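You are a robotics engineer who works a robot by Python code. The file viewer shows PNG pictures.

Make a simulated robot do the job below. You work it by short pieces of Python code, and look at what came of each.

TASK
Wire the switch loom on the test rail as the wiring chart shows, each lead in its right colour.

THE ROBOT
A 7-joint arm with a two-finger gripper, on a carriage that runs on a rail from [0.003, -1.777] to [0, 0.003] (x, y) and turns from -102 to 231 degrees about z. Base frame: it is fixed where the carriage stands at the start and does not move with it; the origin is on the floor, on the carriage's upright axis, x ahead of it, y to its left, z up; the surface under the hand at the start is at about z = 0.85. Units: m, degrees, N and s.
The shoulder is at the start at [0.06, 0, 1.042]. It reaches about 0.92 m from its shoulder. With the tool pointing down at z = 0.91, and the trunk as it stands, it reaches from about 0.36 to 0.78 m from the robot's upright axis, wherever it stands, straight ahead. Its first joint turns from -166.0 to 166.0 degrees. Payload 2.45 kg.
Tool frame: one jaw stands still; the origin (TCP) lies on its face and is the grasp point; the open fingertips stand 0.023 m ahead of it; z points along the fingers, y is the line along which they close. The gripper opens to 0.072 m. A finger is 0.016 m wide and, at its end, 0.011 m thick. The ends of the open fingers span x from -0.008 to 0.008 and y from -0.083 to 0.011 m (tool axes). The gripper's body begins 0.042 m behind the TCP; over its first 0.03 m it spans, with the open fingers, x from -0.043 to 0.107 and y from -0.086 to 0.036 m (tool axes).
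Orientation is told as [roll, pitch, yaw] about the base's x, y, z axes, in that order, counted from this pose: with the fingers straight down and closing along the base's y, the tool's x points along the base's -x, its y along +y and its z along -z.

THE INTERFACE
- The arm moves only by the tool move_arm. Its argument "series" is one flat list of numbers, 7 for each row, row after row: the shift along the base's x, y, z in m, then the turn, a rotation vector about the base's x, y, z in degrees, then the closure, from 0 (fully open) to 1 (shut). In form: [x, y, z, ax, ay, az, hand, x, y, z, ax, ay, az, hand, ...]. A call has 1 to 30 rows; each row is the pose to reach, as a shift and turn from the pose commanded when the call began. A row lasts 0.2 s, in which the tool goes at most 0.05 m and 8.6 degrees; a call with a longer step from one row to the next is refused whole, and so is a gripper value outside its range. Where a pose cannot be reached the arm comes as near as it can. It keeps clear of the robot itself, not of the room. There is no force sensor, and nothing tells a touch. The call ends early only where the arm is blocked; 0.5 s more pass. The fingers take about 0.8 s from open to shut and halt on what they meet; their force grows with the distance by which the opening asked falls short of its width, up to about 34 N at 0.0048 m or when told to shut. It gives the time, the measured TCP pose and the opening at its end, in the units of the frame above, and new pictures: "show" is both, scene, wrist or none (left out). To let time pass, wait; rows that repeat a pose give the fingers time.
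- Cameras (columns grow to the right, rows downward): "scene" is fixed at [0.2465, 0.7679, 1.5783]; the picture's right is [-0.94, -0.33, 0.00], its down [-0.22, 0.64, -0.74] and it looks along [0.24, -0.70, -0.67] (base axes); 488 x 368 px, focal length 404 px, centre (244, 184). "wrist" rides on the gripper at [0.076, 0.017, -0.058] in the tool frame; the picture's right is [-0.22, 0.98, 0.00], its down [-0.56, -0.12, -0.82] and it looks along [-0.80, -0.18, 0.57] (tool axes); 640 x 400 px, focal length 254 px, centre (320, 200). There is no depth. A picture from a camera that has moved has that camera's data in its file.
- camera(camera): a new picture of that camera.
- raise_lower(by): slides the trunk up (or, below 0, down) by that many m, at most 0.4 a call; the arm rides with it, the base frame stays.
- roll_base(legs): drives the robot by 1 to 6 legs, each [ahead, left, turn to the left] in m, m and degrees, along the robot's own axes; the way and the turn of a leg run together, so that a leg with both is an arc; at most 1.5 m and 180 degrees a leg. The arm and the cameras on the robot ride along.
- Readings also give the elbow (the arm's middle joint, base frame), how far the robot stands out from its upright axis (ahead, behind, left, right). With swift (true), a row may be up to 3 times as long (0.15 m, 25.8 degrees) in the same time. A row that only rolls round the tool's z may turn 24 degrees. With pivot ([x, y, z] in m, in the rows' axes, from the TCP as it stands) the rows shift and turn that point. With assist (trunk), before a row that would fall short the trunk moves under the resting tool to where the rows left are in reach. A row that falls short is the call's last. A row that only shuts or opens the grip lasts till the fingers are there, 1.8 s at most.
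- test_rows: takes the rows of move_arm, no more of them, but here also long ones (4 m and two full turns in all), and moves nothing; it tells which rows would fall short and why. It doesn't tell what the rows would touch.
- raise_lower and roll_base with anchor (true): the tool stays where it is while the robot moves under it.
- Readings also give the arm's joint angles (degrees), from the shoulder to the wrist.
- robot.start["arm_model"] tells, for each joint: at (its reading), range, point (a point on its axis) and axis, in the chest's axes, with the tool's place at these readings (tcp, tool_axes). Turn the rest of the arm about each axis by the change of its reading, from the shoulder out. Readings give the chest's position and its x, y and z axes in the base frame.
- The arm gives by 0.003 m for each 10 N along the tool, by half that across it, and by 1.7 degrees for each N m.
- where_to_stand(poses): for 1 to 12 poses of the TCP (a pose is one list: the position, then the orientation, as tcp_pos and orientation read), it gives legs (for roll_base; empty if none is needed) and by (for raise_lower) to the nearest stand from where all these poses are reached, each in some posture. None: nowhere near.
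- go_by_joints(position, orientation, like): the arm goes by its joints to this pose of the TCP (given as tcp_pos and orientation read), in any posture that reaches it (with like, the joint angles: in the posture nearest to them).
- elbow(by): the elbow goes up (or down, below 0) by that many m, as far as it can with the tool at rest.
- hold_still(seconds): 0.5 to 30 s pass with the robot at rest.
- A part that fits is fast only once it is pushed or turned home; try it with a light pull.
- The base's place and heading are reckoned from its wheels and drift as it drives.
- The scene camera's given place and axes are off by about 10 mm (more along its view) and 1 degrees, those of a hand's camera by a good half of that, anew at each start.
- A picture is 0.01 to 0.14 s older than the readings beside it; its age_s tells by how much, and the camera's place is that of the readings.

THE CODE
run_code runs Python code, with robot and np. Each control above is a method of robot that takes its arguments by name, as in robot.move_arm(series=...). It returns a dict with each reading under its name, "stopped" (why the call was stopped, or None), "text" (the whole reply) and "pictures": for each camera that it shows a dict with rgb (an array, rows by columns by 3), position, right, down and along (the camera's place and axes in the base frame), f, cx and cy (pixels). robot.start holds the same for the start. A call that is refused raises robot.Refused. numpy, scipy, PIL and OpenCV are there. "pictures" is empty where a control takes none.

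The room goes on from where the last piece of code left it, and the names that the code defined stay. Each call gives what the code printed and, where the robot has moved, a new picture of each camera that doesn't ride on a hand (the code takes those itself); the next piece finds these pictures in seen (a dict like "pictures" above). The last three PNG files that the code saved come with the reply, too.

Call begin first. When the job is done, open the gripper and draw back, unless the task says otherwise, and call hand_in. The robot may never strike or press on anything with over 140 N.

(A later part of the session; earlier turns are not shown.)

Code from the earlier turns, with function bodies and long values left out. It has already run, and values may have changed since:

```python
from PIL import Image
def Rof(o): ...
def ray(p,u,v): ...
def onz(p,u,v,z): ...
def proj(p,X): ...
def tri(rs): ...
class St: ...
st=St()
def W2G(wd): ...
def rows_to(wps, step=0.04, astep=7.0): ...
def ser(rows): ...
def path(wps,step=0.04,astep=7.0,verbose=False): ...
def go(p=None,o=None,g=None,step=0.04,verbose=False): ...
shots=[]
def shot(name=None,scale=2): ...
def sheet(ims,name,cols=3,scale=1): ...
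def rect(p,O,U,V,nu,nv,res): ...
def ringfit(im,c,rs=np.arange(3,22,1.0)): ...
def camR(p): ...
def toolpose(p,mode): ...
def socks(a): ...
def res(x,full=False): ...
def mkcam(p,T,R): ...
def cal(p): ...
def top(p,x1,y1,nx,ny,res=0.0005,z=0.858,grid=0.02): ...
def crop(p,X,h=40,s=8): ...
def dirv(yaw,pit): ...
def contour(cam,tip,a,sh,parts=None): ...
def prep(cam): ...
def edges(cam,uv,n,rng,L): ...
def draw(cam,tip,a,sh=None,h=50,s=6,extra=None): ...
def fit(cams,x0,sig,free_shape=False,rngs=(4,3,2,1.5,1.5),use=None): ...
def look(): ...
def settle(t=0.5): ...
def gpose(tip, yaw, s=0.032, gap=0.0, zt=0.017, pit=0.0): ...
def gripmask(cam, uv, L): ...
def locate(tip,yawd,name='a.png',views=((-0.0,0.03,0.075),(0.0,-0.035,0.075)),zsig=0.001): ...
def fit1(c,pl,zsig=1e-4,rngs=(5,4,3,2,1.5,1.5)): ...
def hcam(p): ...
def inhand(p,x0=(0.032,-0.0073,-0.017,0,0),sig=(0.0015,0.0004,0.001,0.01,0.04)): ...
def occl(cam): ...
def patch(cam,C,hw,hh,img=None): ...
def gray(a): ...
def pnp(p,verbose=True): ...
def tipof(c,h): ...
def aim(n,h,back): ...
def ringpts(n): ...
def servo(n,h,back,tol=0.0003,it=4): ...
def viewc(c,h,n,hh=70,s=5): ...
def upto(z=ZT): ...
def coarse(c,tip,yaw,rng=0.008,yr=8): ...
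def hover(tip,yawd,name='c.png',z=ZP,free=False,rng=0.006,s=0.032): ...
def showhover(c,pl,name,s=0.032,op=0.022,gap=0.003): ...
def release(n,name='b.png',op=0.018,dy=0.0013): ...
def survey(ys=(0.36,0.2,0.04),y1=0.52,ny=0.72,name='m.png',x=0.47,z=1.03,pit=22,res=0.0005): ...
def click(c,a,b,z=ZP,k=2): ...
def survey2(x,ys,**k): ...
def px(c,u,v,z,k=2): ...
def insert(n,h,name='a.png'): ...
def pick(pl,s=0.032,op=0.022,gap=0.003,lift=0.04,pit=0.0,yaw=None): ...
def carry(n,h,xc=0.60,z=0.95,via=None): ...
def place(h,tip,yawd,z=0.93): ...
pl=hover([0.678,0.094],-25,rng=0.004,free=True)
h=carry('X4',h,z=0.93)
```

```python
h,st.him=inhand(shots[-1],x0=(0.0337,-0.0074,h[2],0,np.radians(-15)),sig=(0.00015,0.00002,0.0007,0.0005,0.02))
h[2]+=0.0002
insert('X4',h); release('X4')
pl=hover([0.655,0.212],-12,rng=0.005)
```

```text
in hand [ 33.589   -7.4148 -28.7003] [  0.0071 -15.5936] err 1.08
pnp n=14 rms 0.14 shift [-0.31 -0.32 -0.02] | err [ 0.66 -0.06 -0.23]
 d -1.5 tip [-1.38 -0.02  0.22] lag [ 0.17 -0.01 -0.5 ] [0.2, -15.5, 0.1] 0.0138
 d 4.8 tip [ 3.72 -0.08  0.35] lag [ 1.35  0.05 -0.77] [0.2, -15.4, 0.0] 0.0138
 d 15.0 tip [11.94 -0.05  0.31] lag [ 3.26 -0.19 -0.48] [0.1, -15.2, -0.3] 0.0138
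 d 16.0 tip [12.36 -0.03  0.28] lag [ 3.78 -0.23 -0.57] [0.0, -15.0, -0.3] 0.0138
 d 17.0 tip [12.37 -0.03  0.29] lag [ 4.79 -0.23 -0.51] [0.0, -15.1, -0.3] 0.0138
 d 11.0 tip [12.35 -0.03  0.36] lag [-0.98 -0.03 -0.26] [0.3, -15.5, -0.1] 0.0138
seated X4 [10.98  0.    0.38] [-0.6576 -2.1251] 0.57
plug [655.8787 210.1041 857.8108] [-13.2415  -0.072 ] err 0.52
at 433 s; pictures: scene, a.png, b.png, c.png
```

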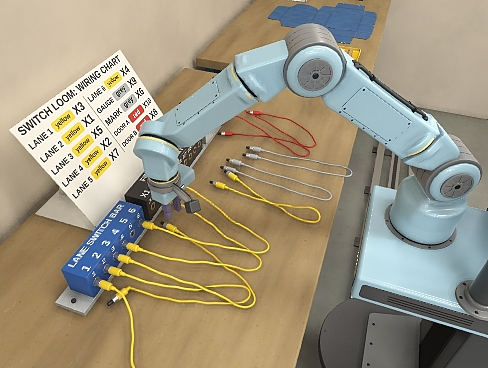

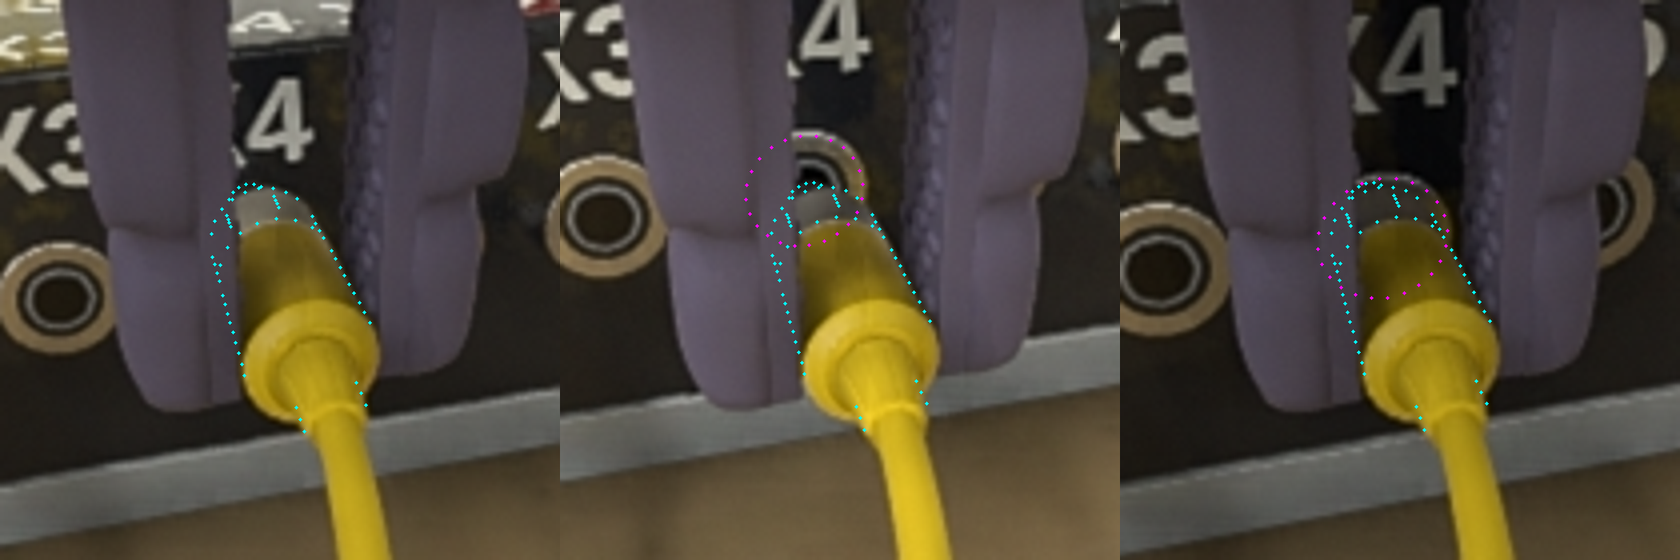

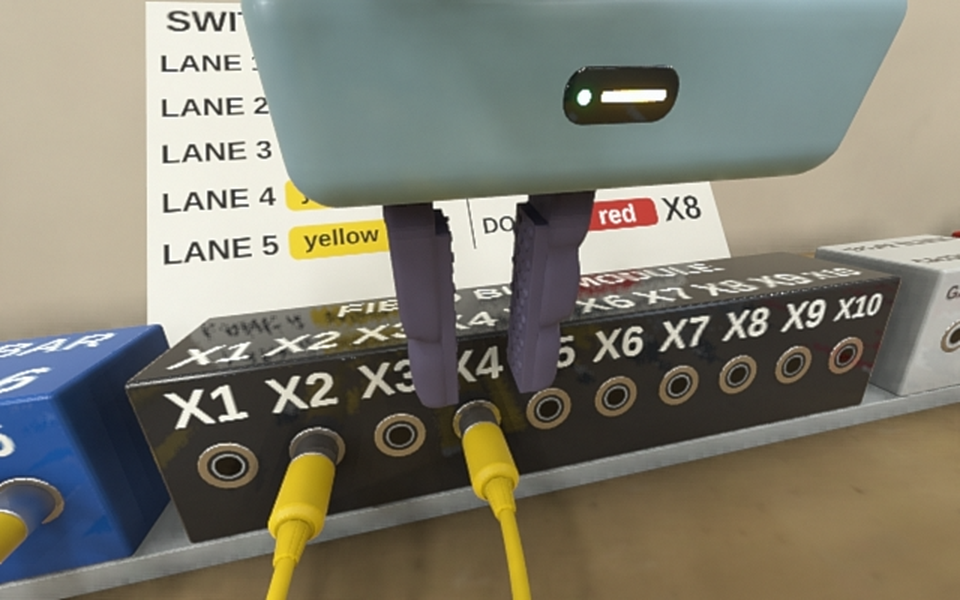

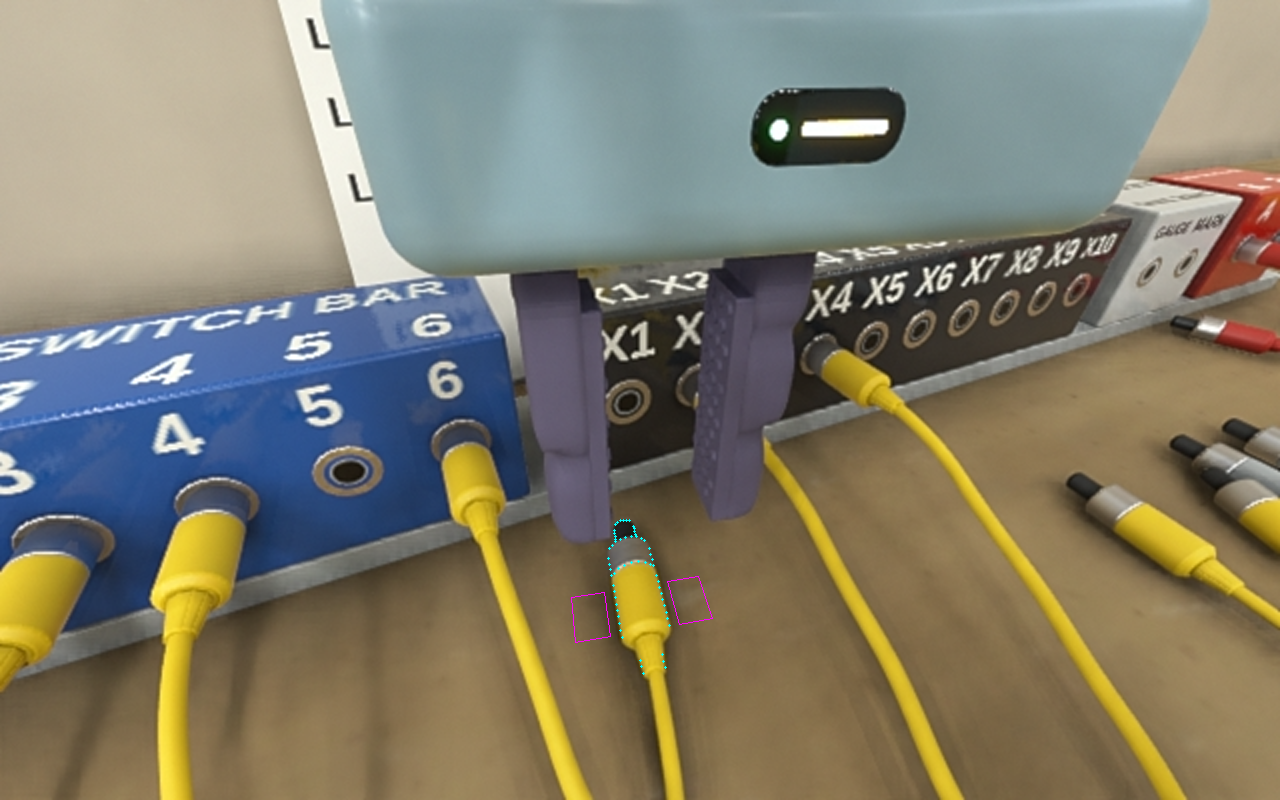

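```python
def inhand(p,x0=(0.032,-0.0073,-0.017,0,0),sig=(0.0015,0.0004,0.001,0.01,0.04)):
    x0=list(x0); x0[1]=-0.00735; x0[3]=0; sig=list(sig); sig[1]=0.00004; sig[3]=0.001
    c=hcam(p); x,e=fit([c],x0,sig,rngs=(6,4,3,2,1.5,1.5),use=gripmask)
    print('in hand',x[:3]*1000,np.degrees(x[3:5]),'err %.2f'%e)
    return x[:5],draw(c,x[:3],dirv(*x[3:5]),h=70,s=5)
h=pick(pl,pit=-3,lift=0.03); h=carry('X5',h,z=0.945,xc=0.61); insert('X5',h); release('X5')
go([0.5,0.1,1.0]); survey(ys=(0.1,0.28,0.45),y1=0.60,ny=0.70,x=0.45)
```

```text
down err [-1.3207  1.2754  0.5021]
grip 0.0136
in hand [ 32.293   -7.3725 -18.1559] [ 0.0279 -2.087 ] err 0.56
in hand [ 32.217   -7.3871 -17.8368] [ 0.0356 -1.2933] err 0.91
pnp n=13 rms 0.20 shift [ 0.45  0.14 -0.26] | err [ 0.13 -0.7   0.24]
 d -1.5 tip [-2.06 -0.13 -0.29] lag [ 0.59 -0.5   0.44] [-0.1, -1.2, -0.2] 0.0136
 d 4.8 tip [ 2.72 -0.05  0.81] lag [ 2.07 -0.56 -0.57] [-0.3, -1.1, -0.2] 0.0136
 d 15.3 tip [11.54 -0.04  0.69] lag [ 3.65 -0.31 -0.35] [-0.2, -0.7, -0.2] 0.0136
 d 16.3 tip [11.54 -0.05  0.68] lag [ 4.63 -0.32 -0.36] [-0.2, -0.7, -0.2] 0.0136
 d 10.5 tip [11.57 -0.01  0.7 ] lag [-0.99 -0.18 -0.01] [-0.3, -1.4, 0.1] 0.0136
seated X5 [12.47 -0.07  0.26] [-0.2661 -0.7806] 0.64
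at 464 s; pictures: scene, a.png, b.png, m.png
```

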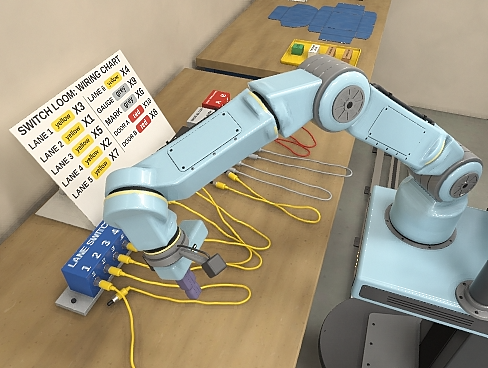

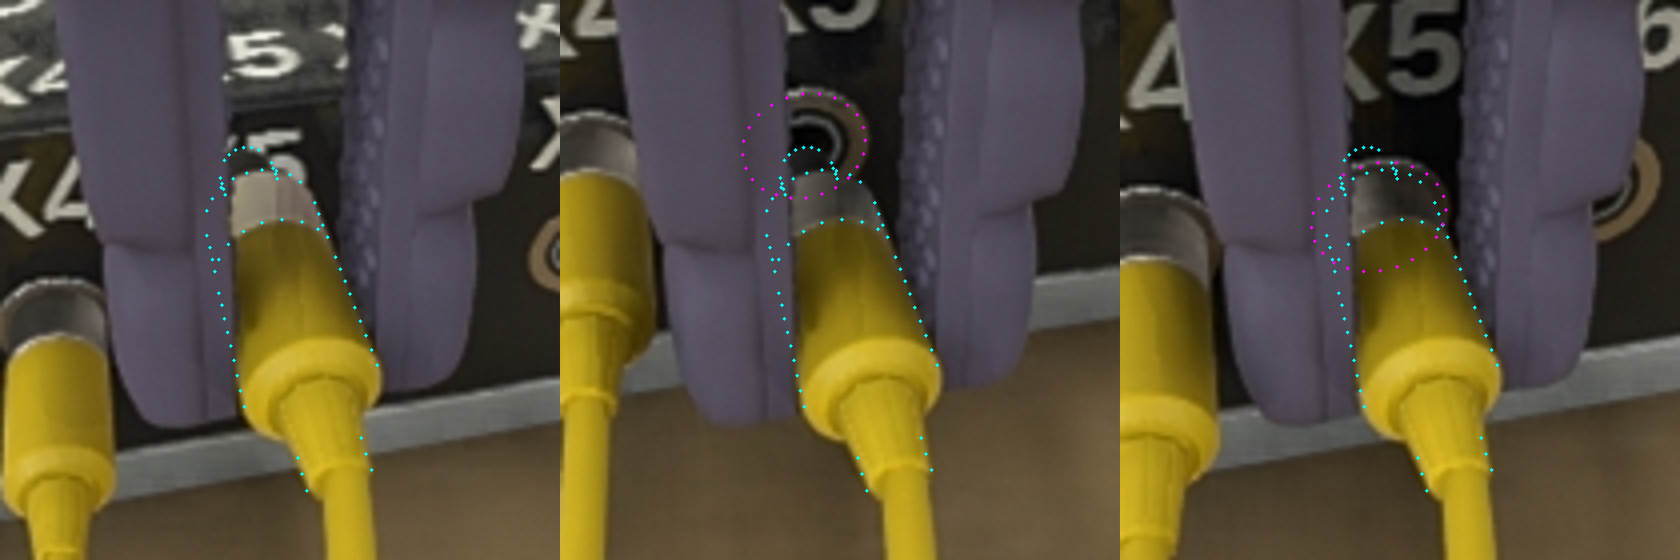

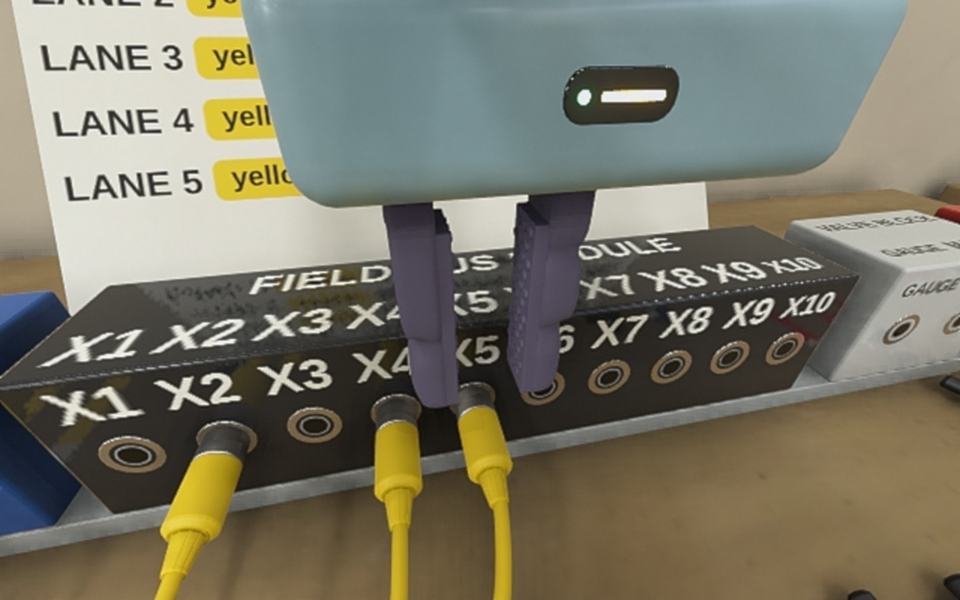

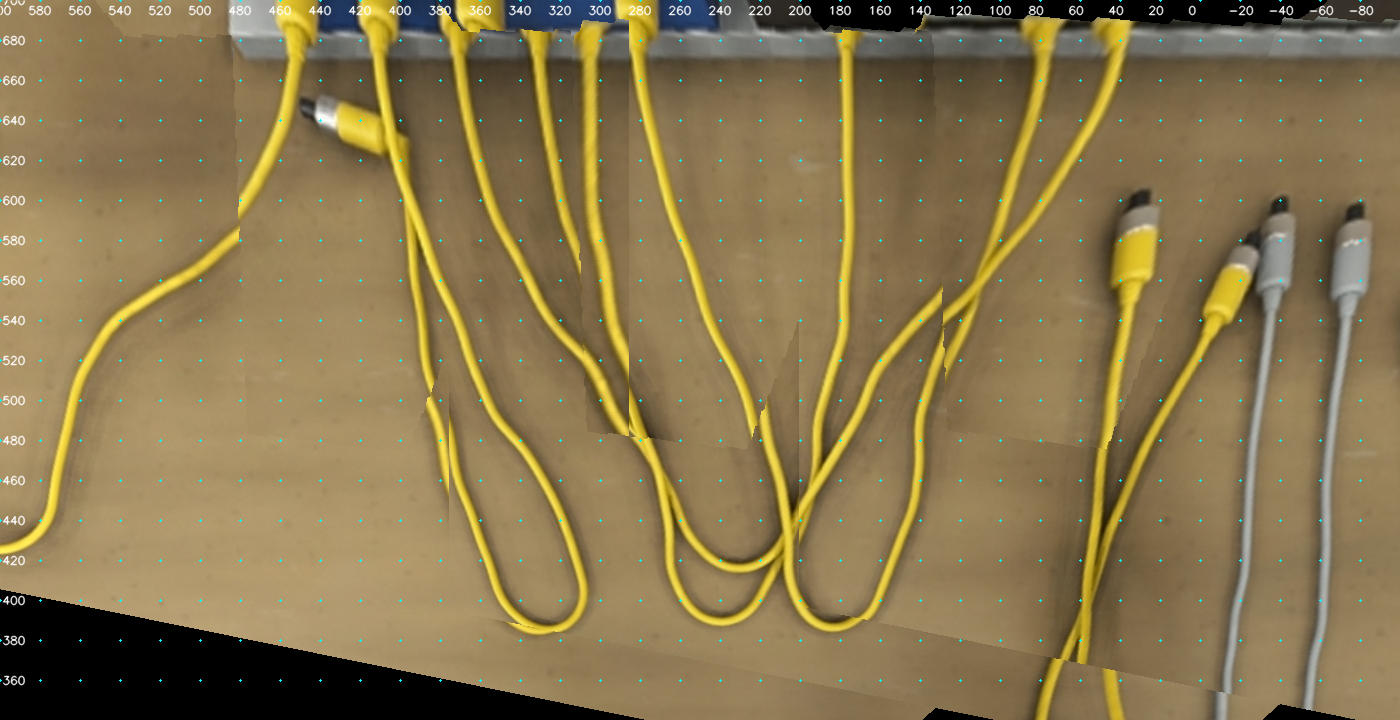

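```python
go([0.49,0.39,0.99],[0,0,12],W2G(0.018)); go([0.488,0.392,0.925],step=0.02); settle(); st.hc=look()
Image.fromarray(top(st.hc,0.66,0.48,0.22,0.2,0.00025,z=0.8523,grid=0.01)).save('a.png'); Image.fromarray(st.hc['rgb'][::-1,::-1]).resize((1280,800)).save('c.png')
```

```text
at 467 s; pictures: scene, a.png, c.png
```

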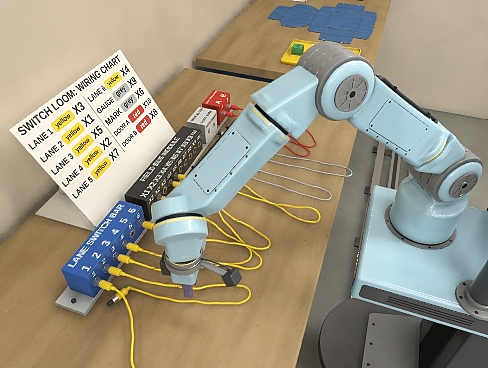

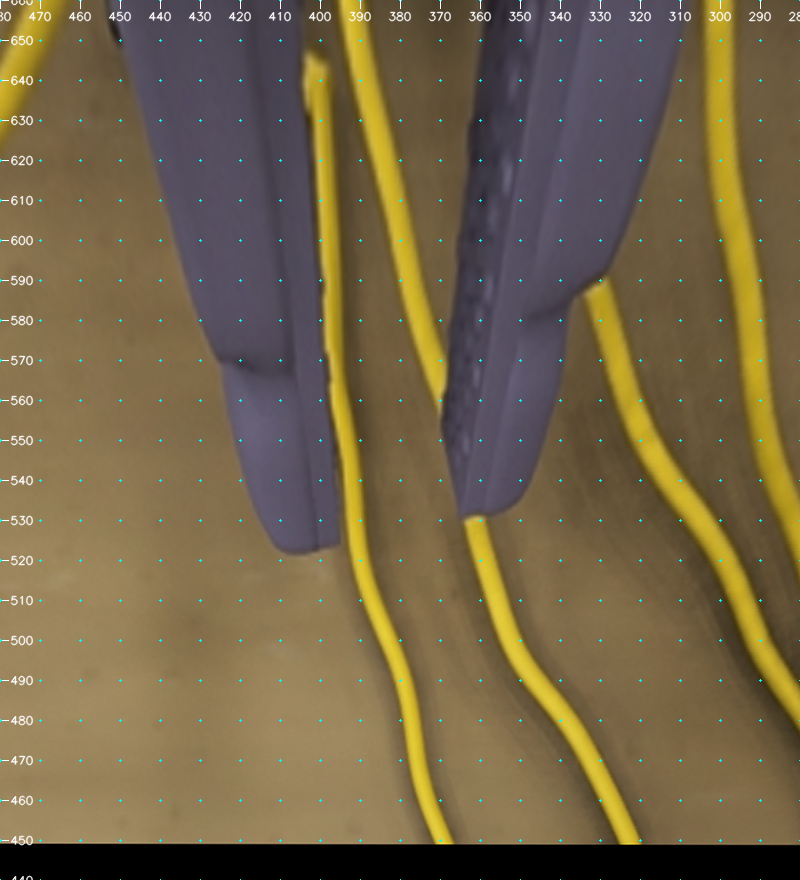

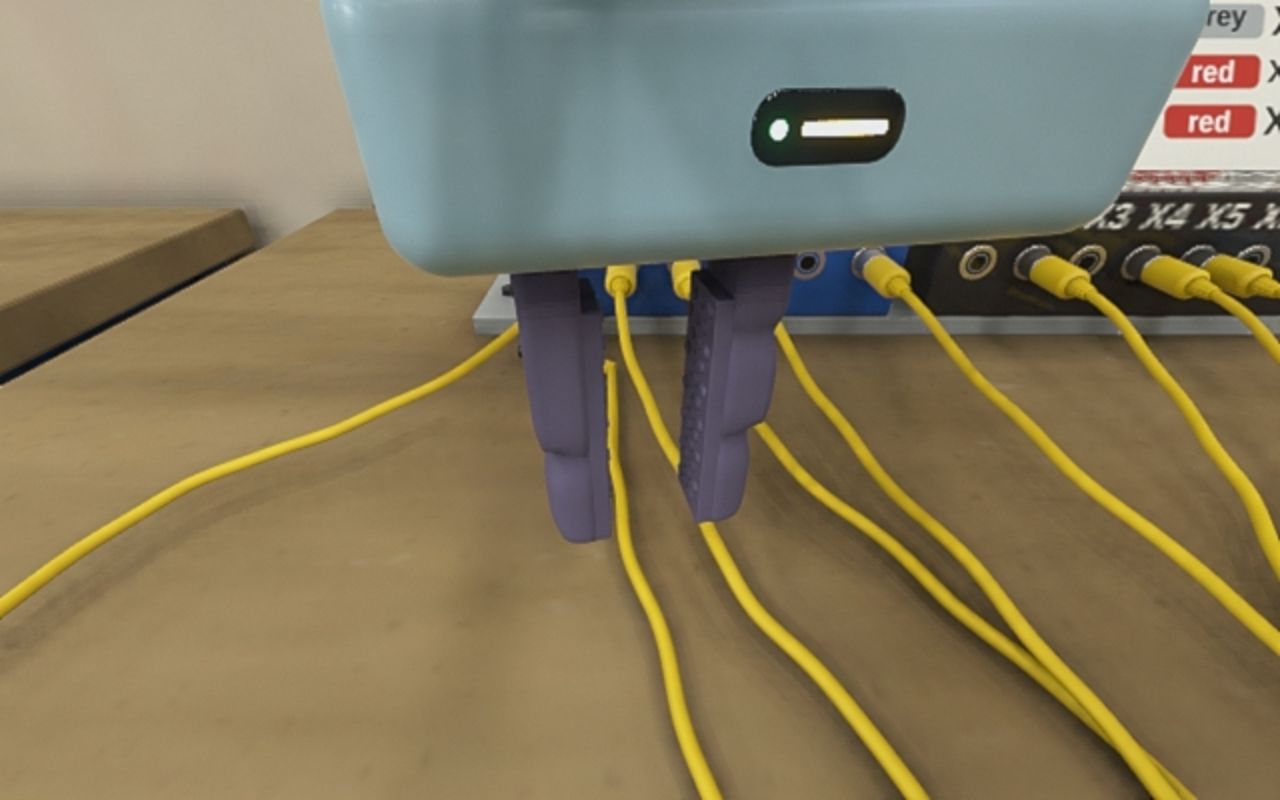

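```python
def cablegrip(xy,yawd,pit=0.0,op=0.014,zt=0.8508):
    R=Rof([0,pit,yawd]); pr=np.radians(abs(pit))
    tipc=np.r_[xy,zt+0.008*np.sin(pr)]
    T=tipc-R@np.array([0,-0.0055,0.023]); go(T+[0,0,0.04],R,W2G(op),step=0.02); go(T+[0,0,0.008],step=0.012); go(T,step=0.004); settle()
    dz=st.last['tcp_pos'][2]-T[2]; print('dz',dz)
    T=tipc-R@np.array([0,-0.003,0.023]); go(T); go(g=W2G(0.0015)); settle(); print('w',st.last['grip_width'])
cablegrip([0.505,0.386],20)
go(st.p+[0,0,0.006],step=0.004); settle(); print(st.last['grip_width']); shot('a.png')
path([([0.46,0.42,0.881],Rof([0,0,15]),None),([0.41,0.46,0.881],Rof([0,0,10]),None)],step=0.008); settle(1); shot('b.png'); print(st.last['grip_width'])
```

```text
dz 0.0009000000000000119
w 0.0039
0.0039
0.0039
at 478 s; pictures: scene, a.png, b.png
```

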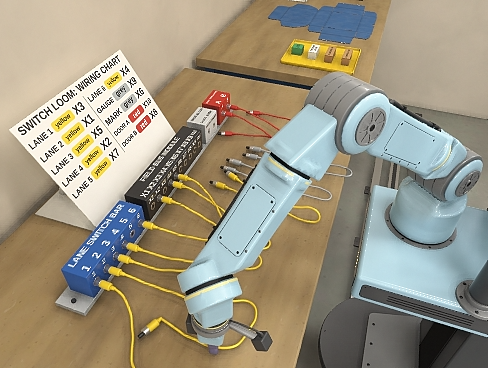

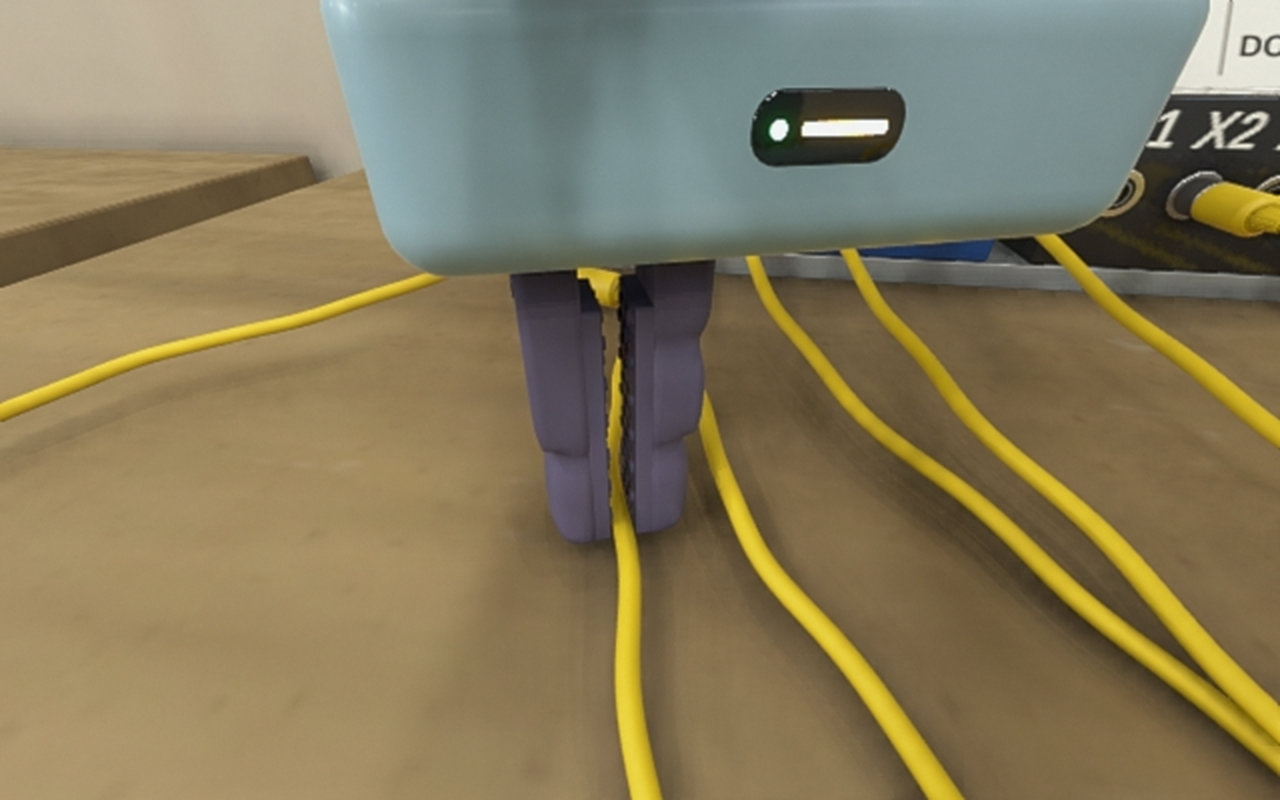

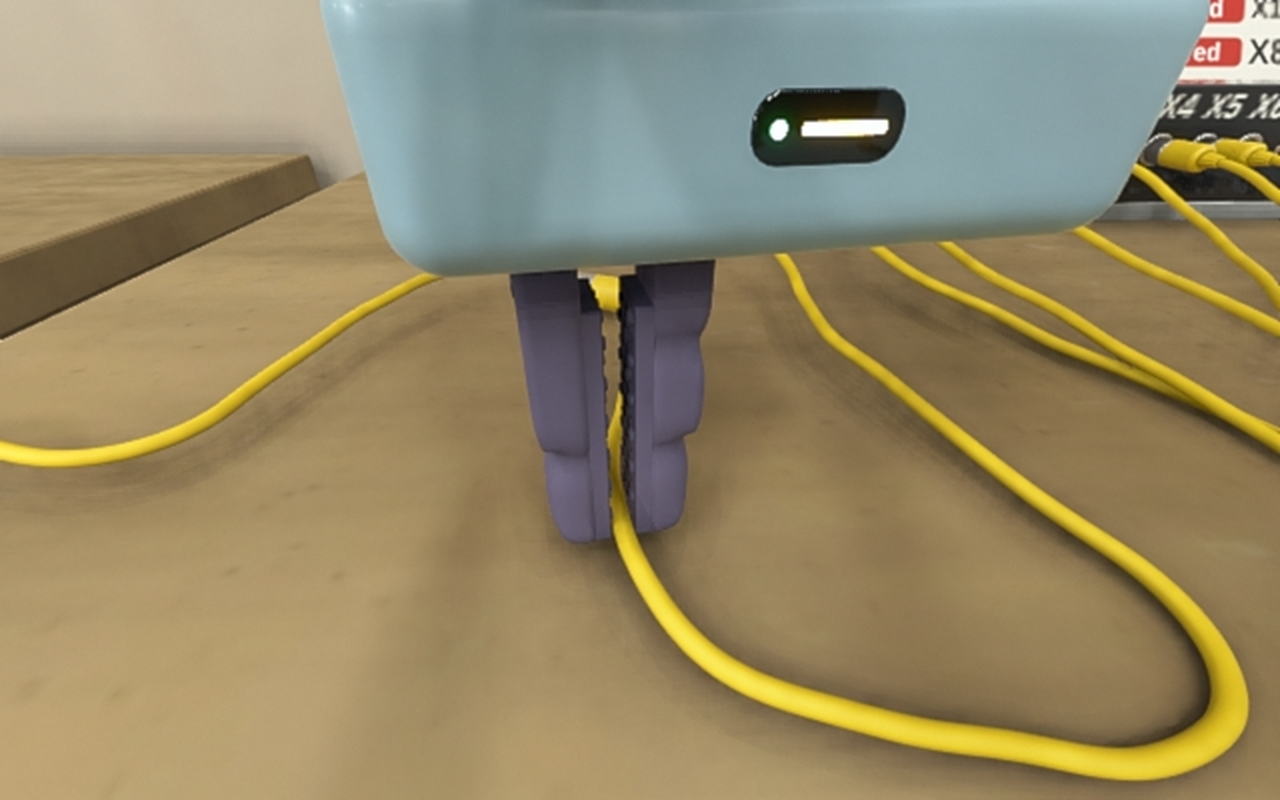

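```python
path([([0.385,0.435,0.881],Rof([0,0,15]),None)],step=0.008); go(st.p+[0,0,-0.005],step=0.003); go(g=W2G(0.012)); go(st.p+[0,0.002,0]); go(st.p+[0,0,0.06],step=0.012)
go([0.44,0.44,0.97],[0,10,15],W2G(0.06)); settle(3); st.hc=look(); Image.fromarray(st.hc['rgb'][::-1,::-1]).resize((1280,800)).save('c.png')
```

```text
at 487 s; pictures: scene, c.png
```

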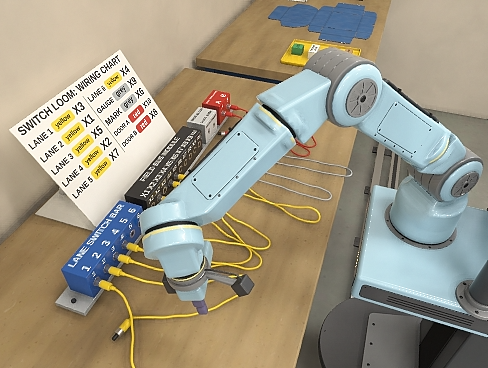

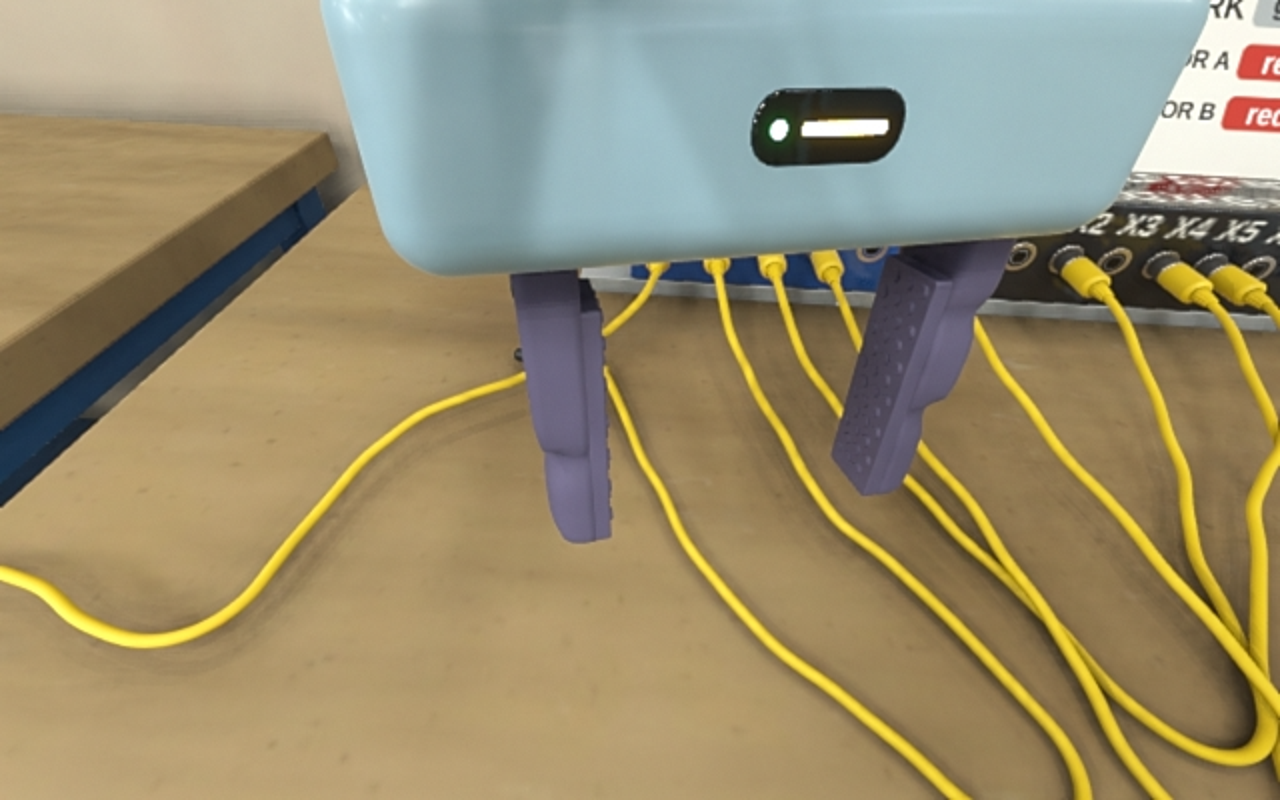

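```python
go([0.52,0.44,0.935],[0,0,12],W2G(0.05),step=0.02); settle(); st.hc=look()
Image.fromarray(top(st.hc,0.66,0.56,0.22,0.2,0.00025,z=0.854,grid=0.01)).save('a.png'); Image.fromarray(st.hc['rgb'][::-1,::-1]).resize((1280,800)).save('c.png')
```

```text
at 489 s; pictures: scene, a.png, c.png
```

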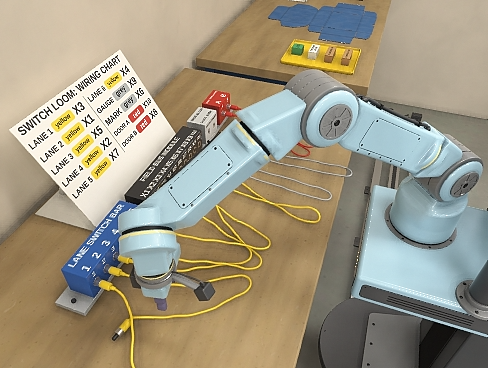

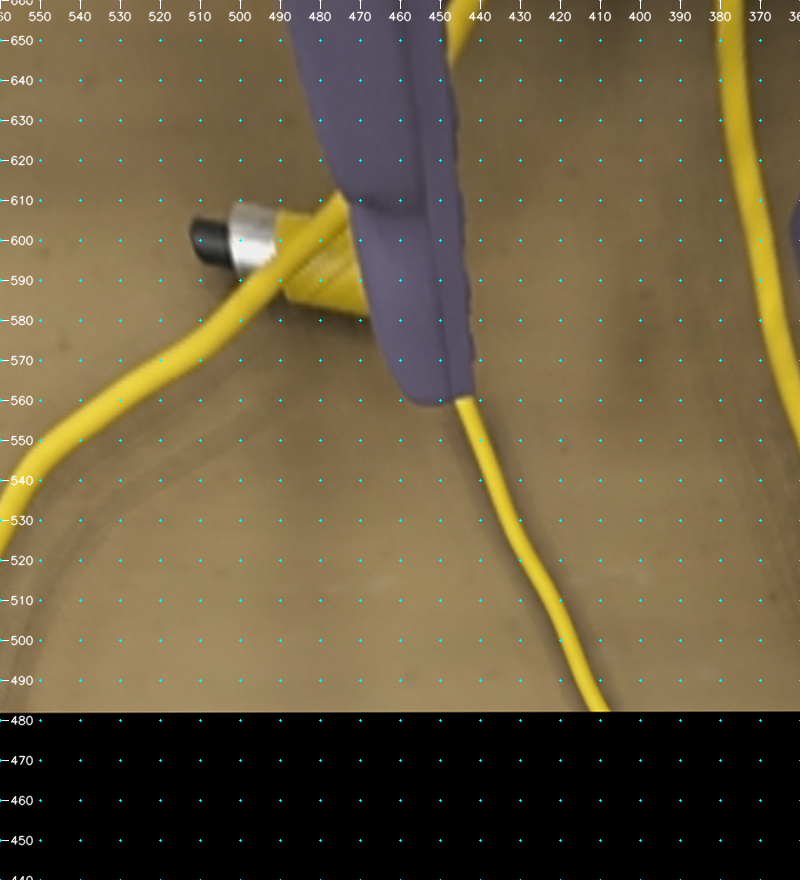

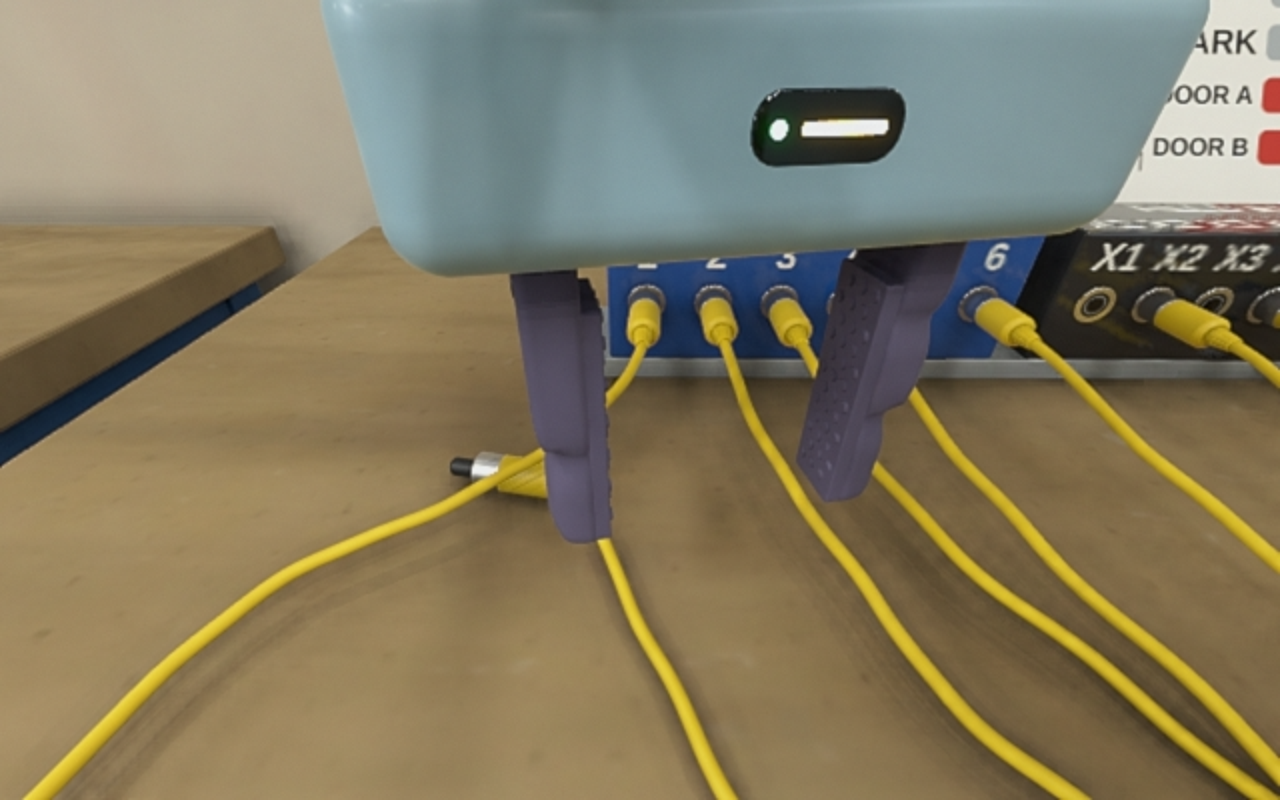

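```python
cablegrip([0.546,0.4385],22,zt=0.8512)
go(st.p+[0,0,0.004],step=0.004)
go([0.47,0.425,0.879],[0,0,15],step=0.008); go([0.475,0.425,0.945],step=0.008); settle(1.5); shot('a.png'); print(st.last['grip_width'])
```

```text
dz -0.0004999999999999449
w 0.004
0.004
at 502 s; pictures: scene, a.png
```

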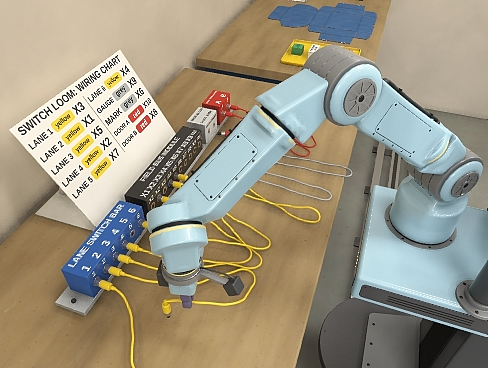

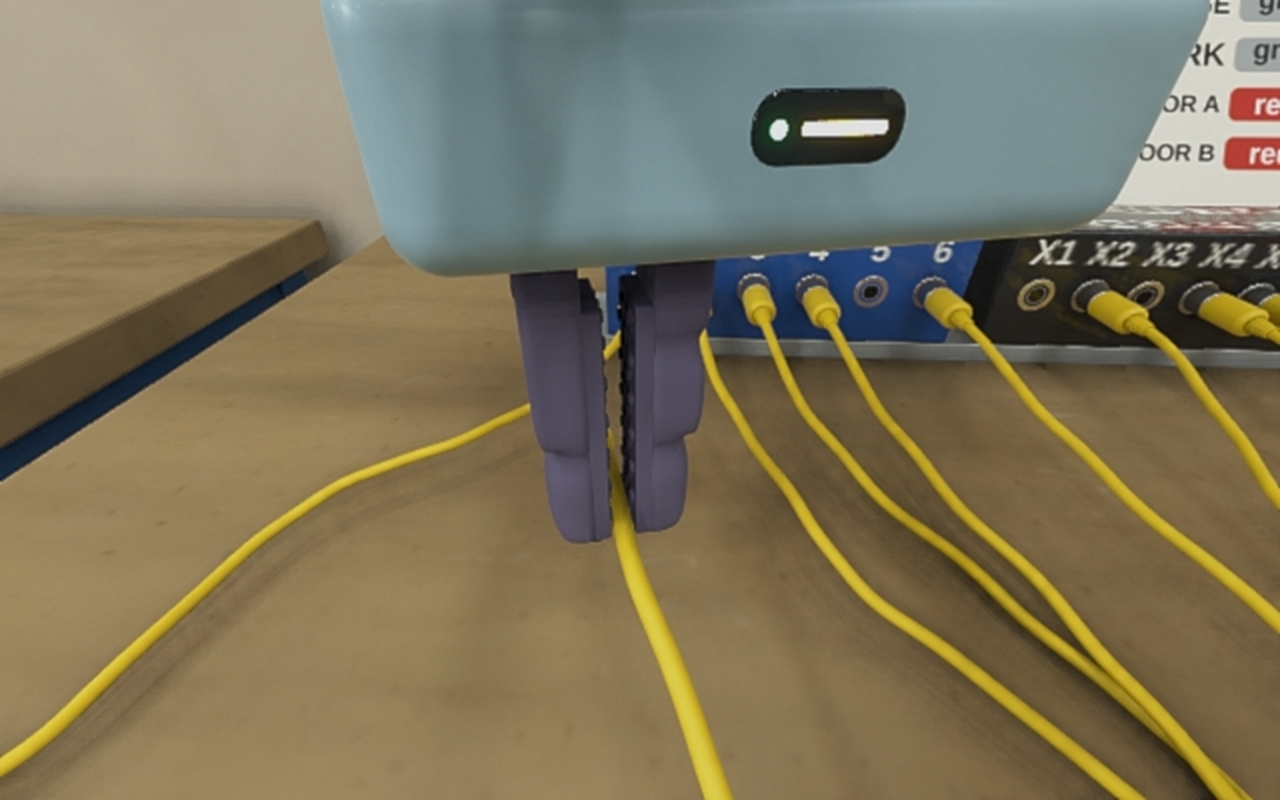

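```python
go([0.505,0.432,0.945],[0,0,10],step=0.006); settle(1)
path([([0.492,0.431,0.928],None,None),([0.47,0.429,0.915],None,None),([0.45,0.427,0.895],None,None),([0.44,0.426,0.877],None,None)],step=0.005)
go(g=W2G(0.012)); go(st.p+[0,0.002,0]); go(st.p+[0,0,0.06],step=0.012)
go([0.46,0.45,0.95],[0,5,10],W2G(0.06)); settle(2); st.hc=look(); Image.fromarray(st.hc['rgb'][::-1,::-1]).resize((1280,800)).save('c.png')
```

```text
at 517 s; pictures: scene, c.png
```

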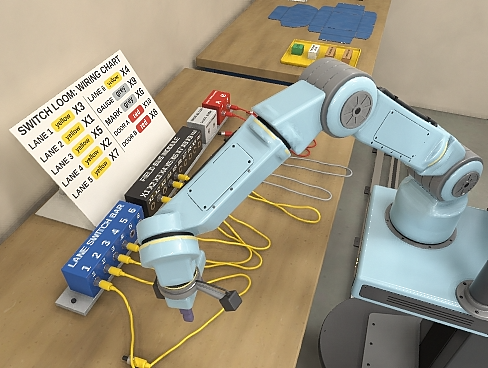

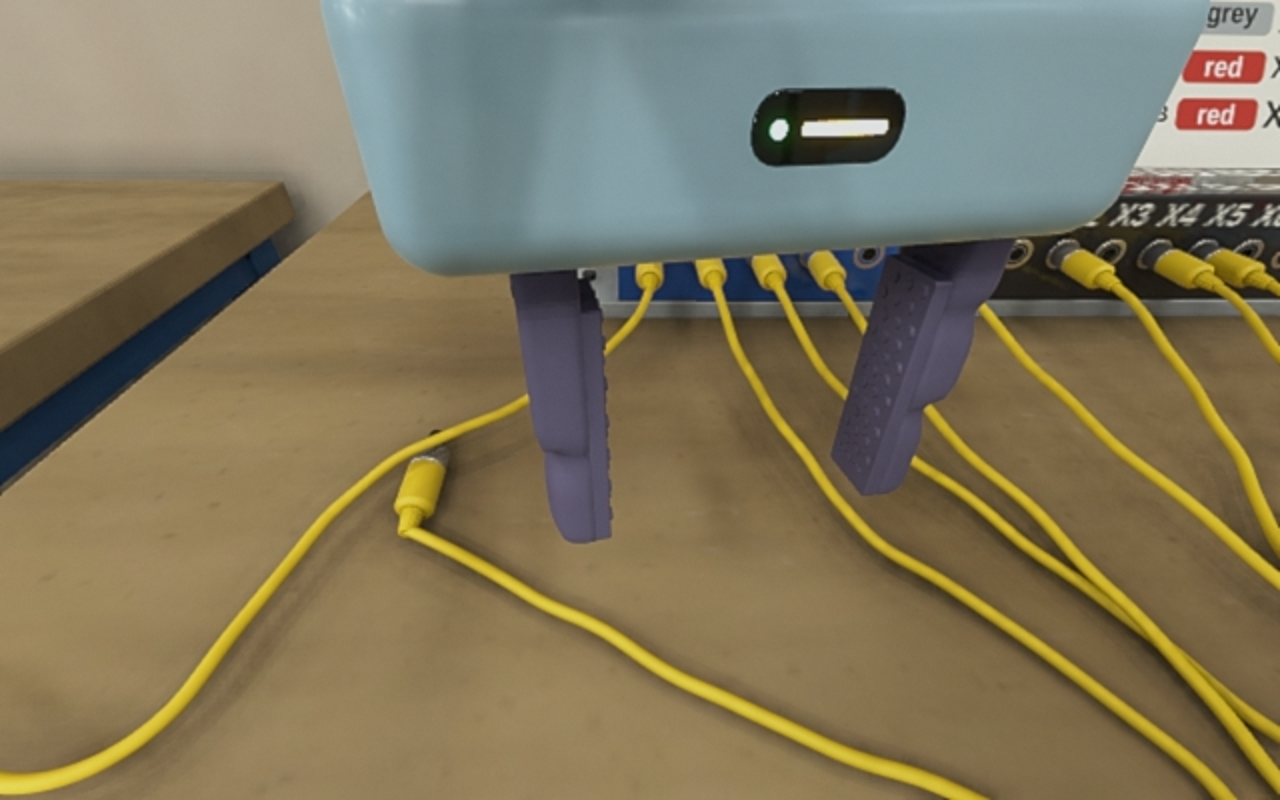

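```python
pl=click(st.hc,(437,438),(404,530)); print(pl, np.degrees(pl[3]))
T,R=gpose(pl[:3],pl[3]); print(T)
go([T[0]-0.03,T[1],0.95],Rof([0,0,np.degrees(pl[3])]),W2G(0.022)); go([T[0]-0.015,T[1],0.937]); settle(); st.hc=look()
pl=coarse(st.hc,pl[:3],pl[3],0.006); pl,e=fit1(st.hc,pl); print(pl,np.degrees(pl[3]),e); showhover(st.hc,pl,'c.png',s=0.034)
```

```text
[0.5581 0.5317 0.8578 0.0261 0.    ] 1.4982608629125327
[0.5259 0.5383 0.8748]
[ 0.5605  0.5315  0.8578  0.0538 -0.0006] 3.080825671382448 0.6209913097174686
at 519 s; pictures: scene, c.png
```

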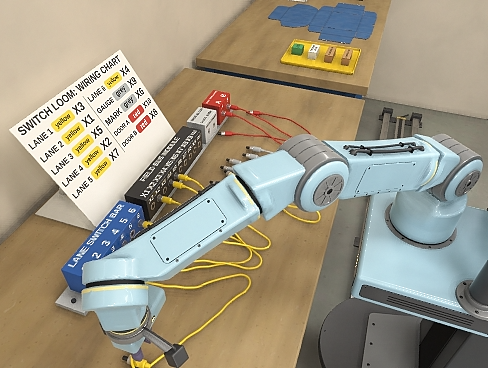

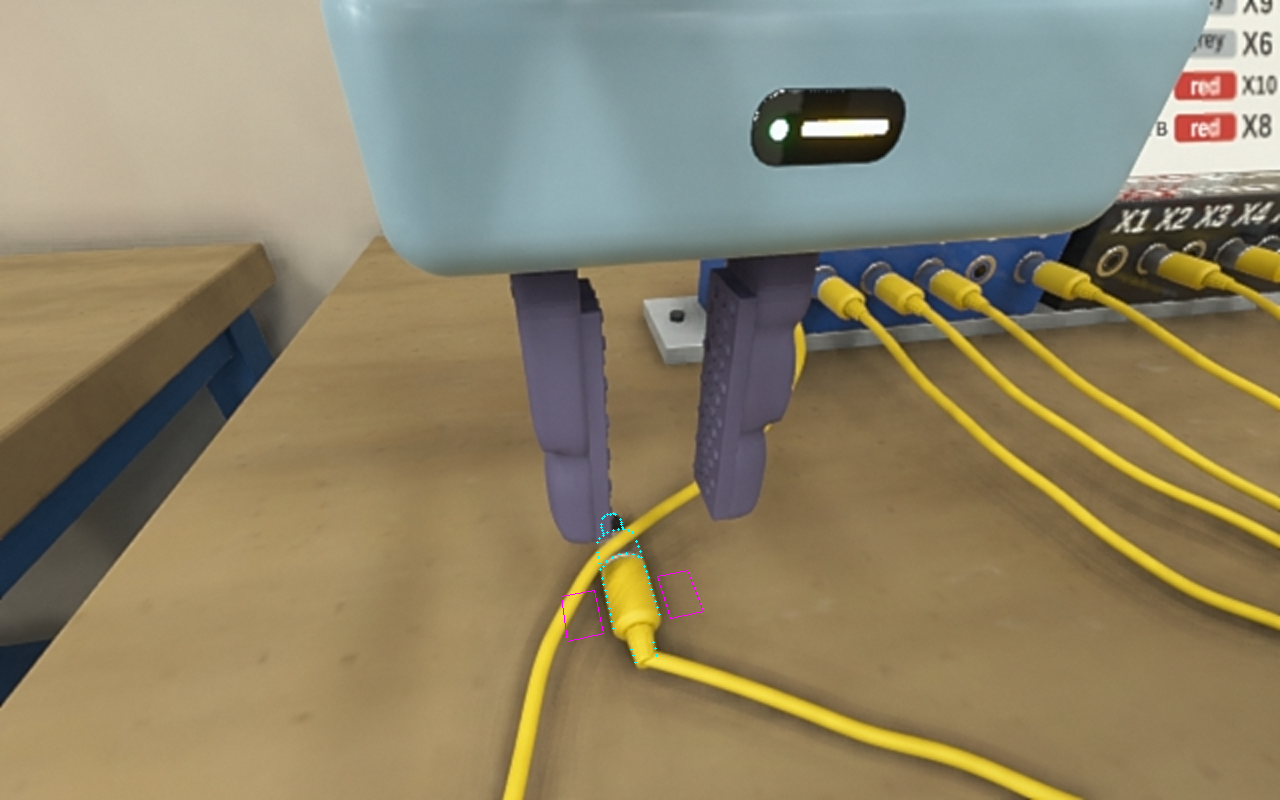

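```python
ca,cb=cal(shots[-2]),st.hc
ims_=[]
for z in [0.858,0.864,0.870]:
    A=top(ca,0.58,0.59,0.12,0.11,0.0002,z=z,grid=0.01).astype(float);B=top(cb,0.58,0.59,0.12,0.11,0.0002,z=z,grid=0.01).astype(float); ims_.append(((A+B)/2).astype(np.uint8))
sheet(ims_,'a.png',3)
```

```text
at 519 s; pictures: a.png
```

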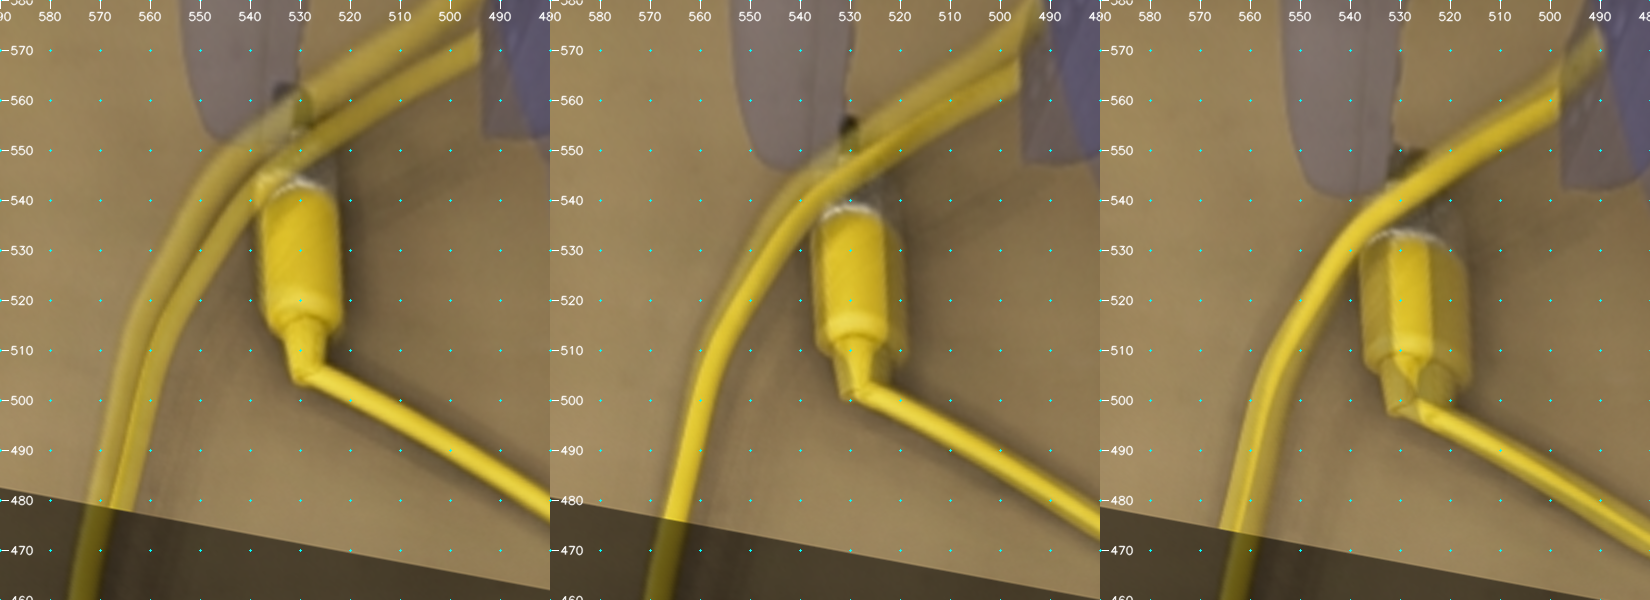

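```python
pit=-6; pr=np.radians(pit); zt=0.023-(0.006-0.008*abs(np.sin(pr)))/np.cos(pr)
T,R=gpose(pl[:3],pl[3],gap=0.002,s=0.054,zt=zt,pit=pit)
go(T+[0,0,0.04],R,W2G(0.05),step=0.02); go(T+[0,0,0.012],step=0.01); go(T,step=0.004); settle(); shot('a.png')
T,R=gpose(pl[:3],pl[3],gap=0.0015,s=0.032,zt=zt,pit=pit); go(T,R,step=0.004); settle(); st.hc=look()
pl2,e=fit1(st.hc,pl); print(pl2,np.degrees(pl2[3]),e,st.last['tcp_pos'],T); showhover(st.hc,pl2,'c.png')
```

```text
[ 0.5604  0.532   0.8578  0.0599 -0.0016] 3.429516352915352 0.6047384064212489 [0.5263, 0.5384, 0.8762] [0.5262 0.5386 0.8755]
at 524 s; pictures: scene, a.png, c.png
```

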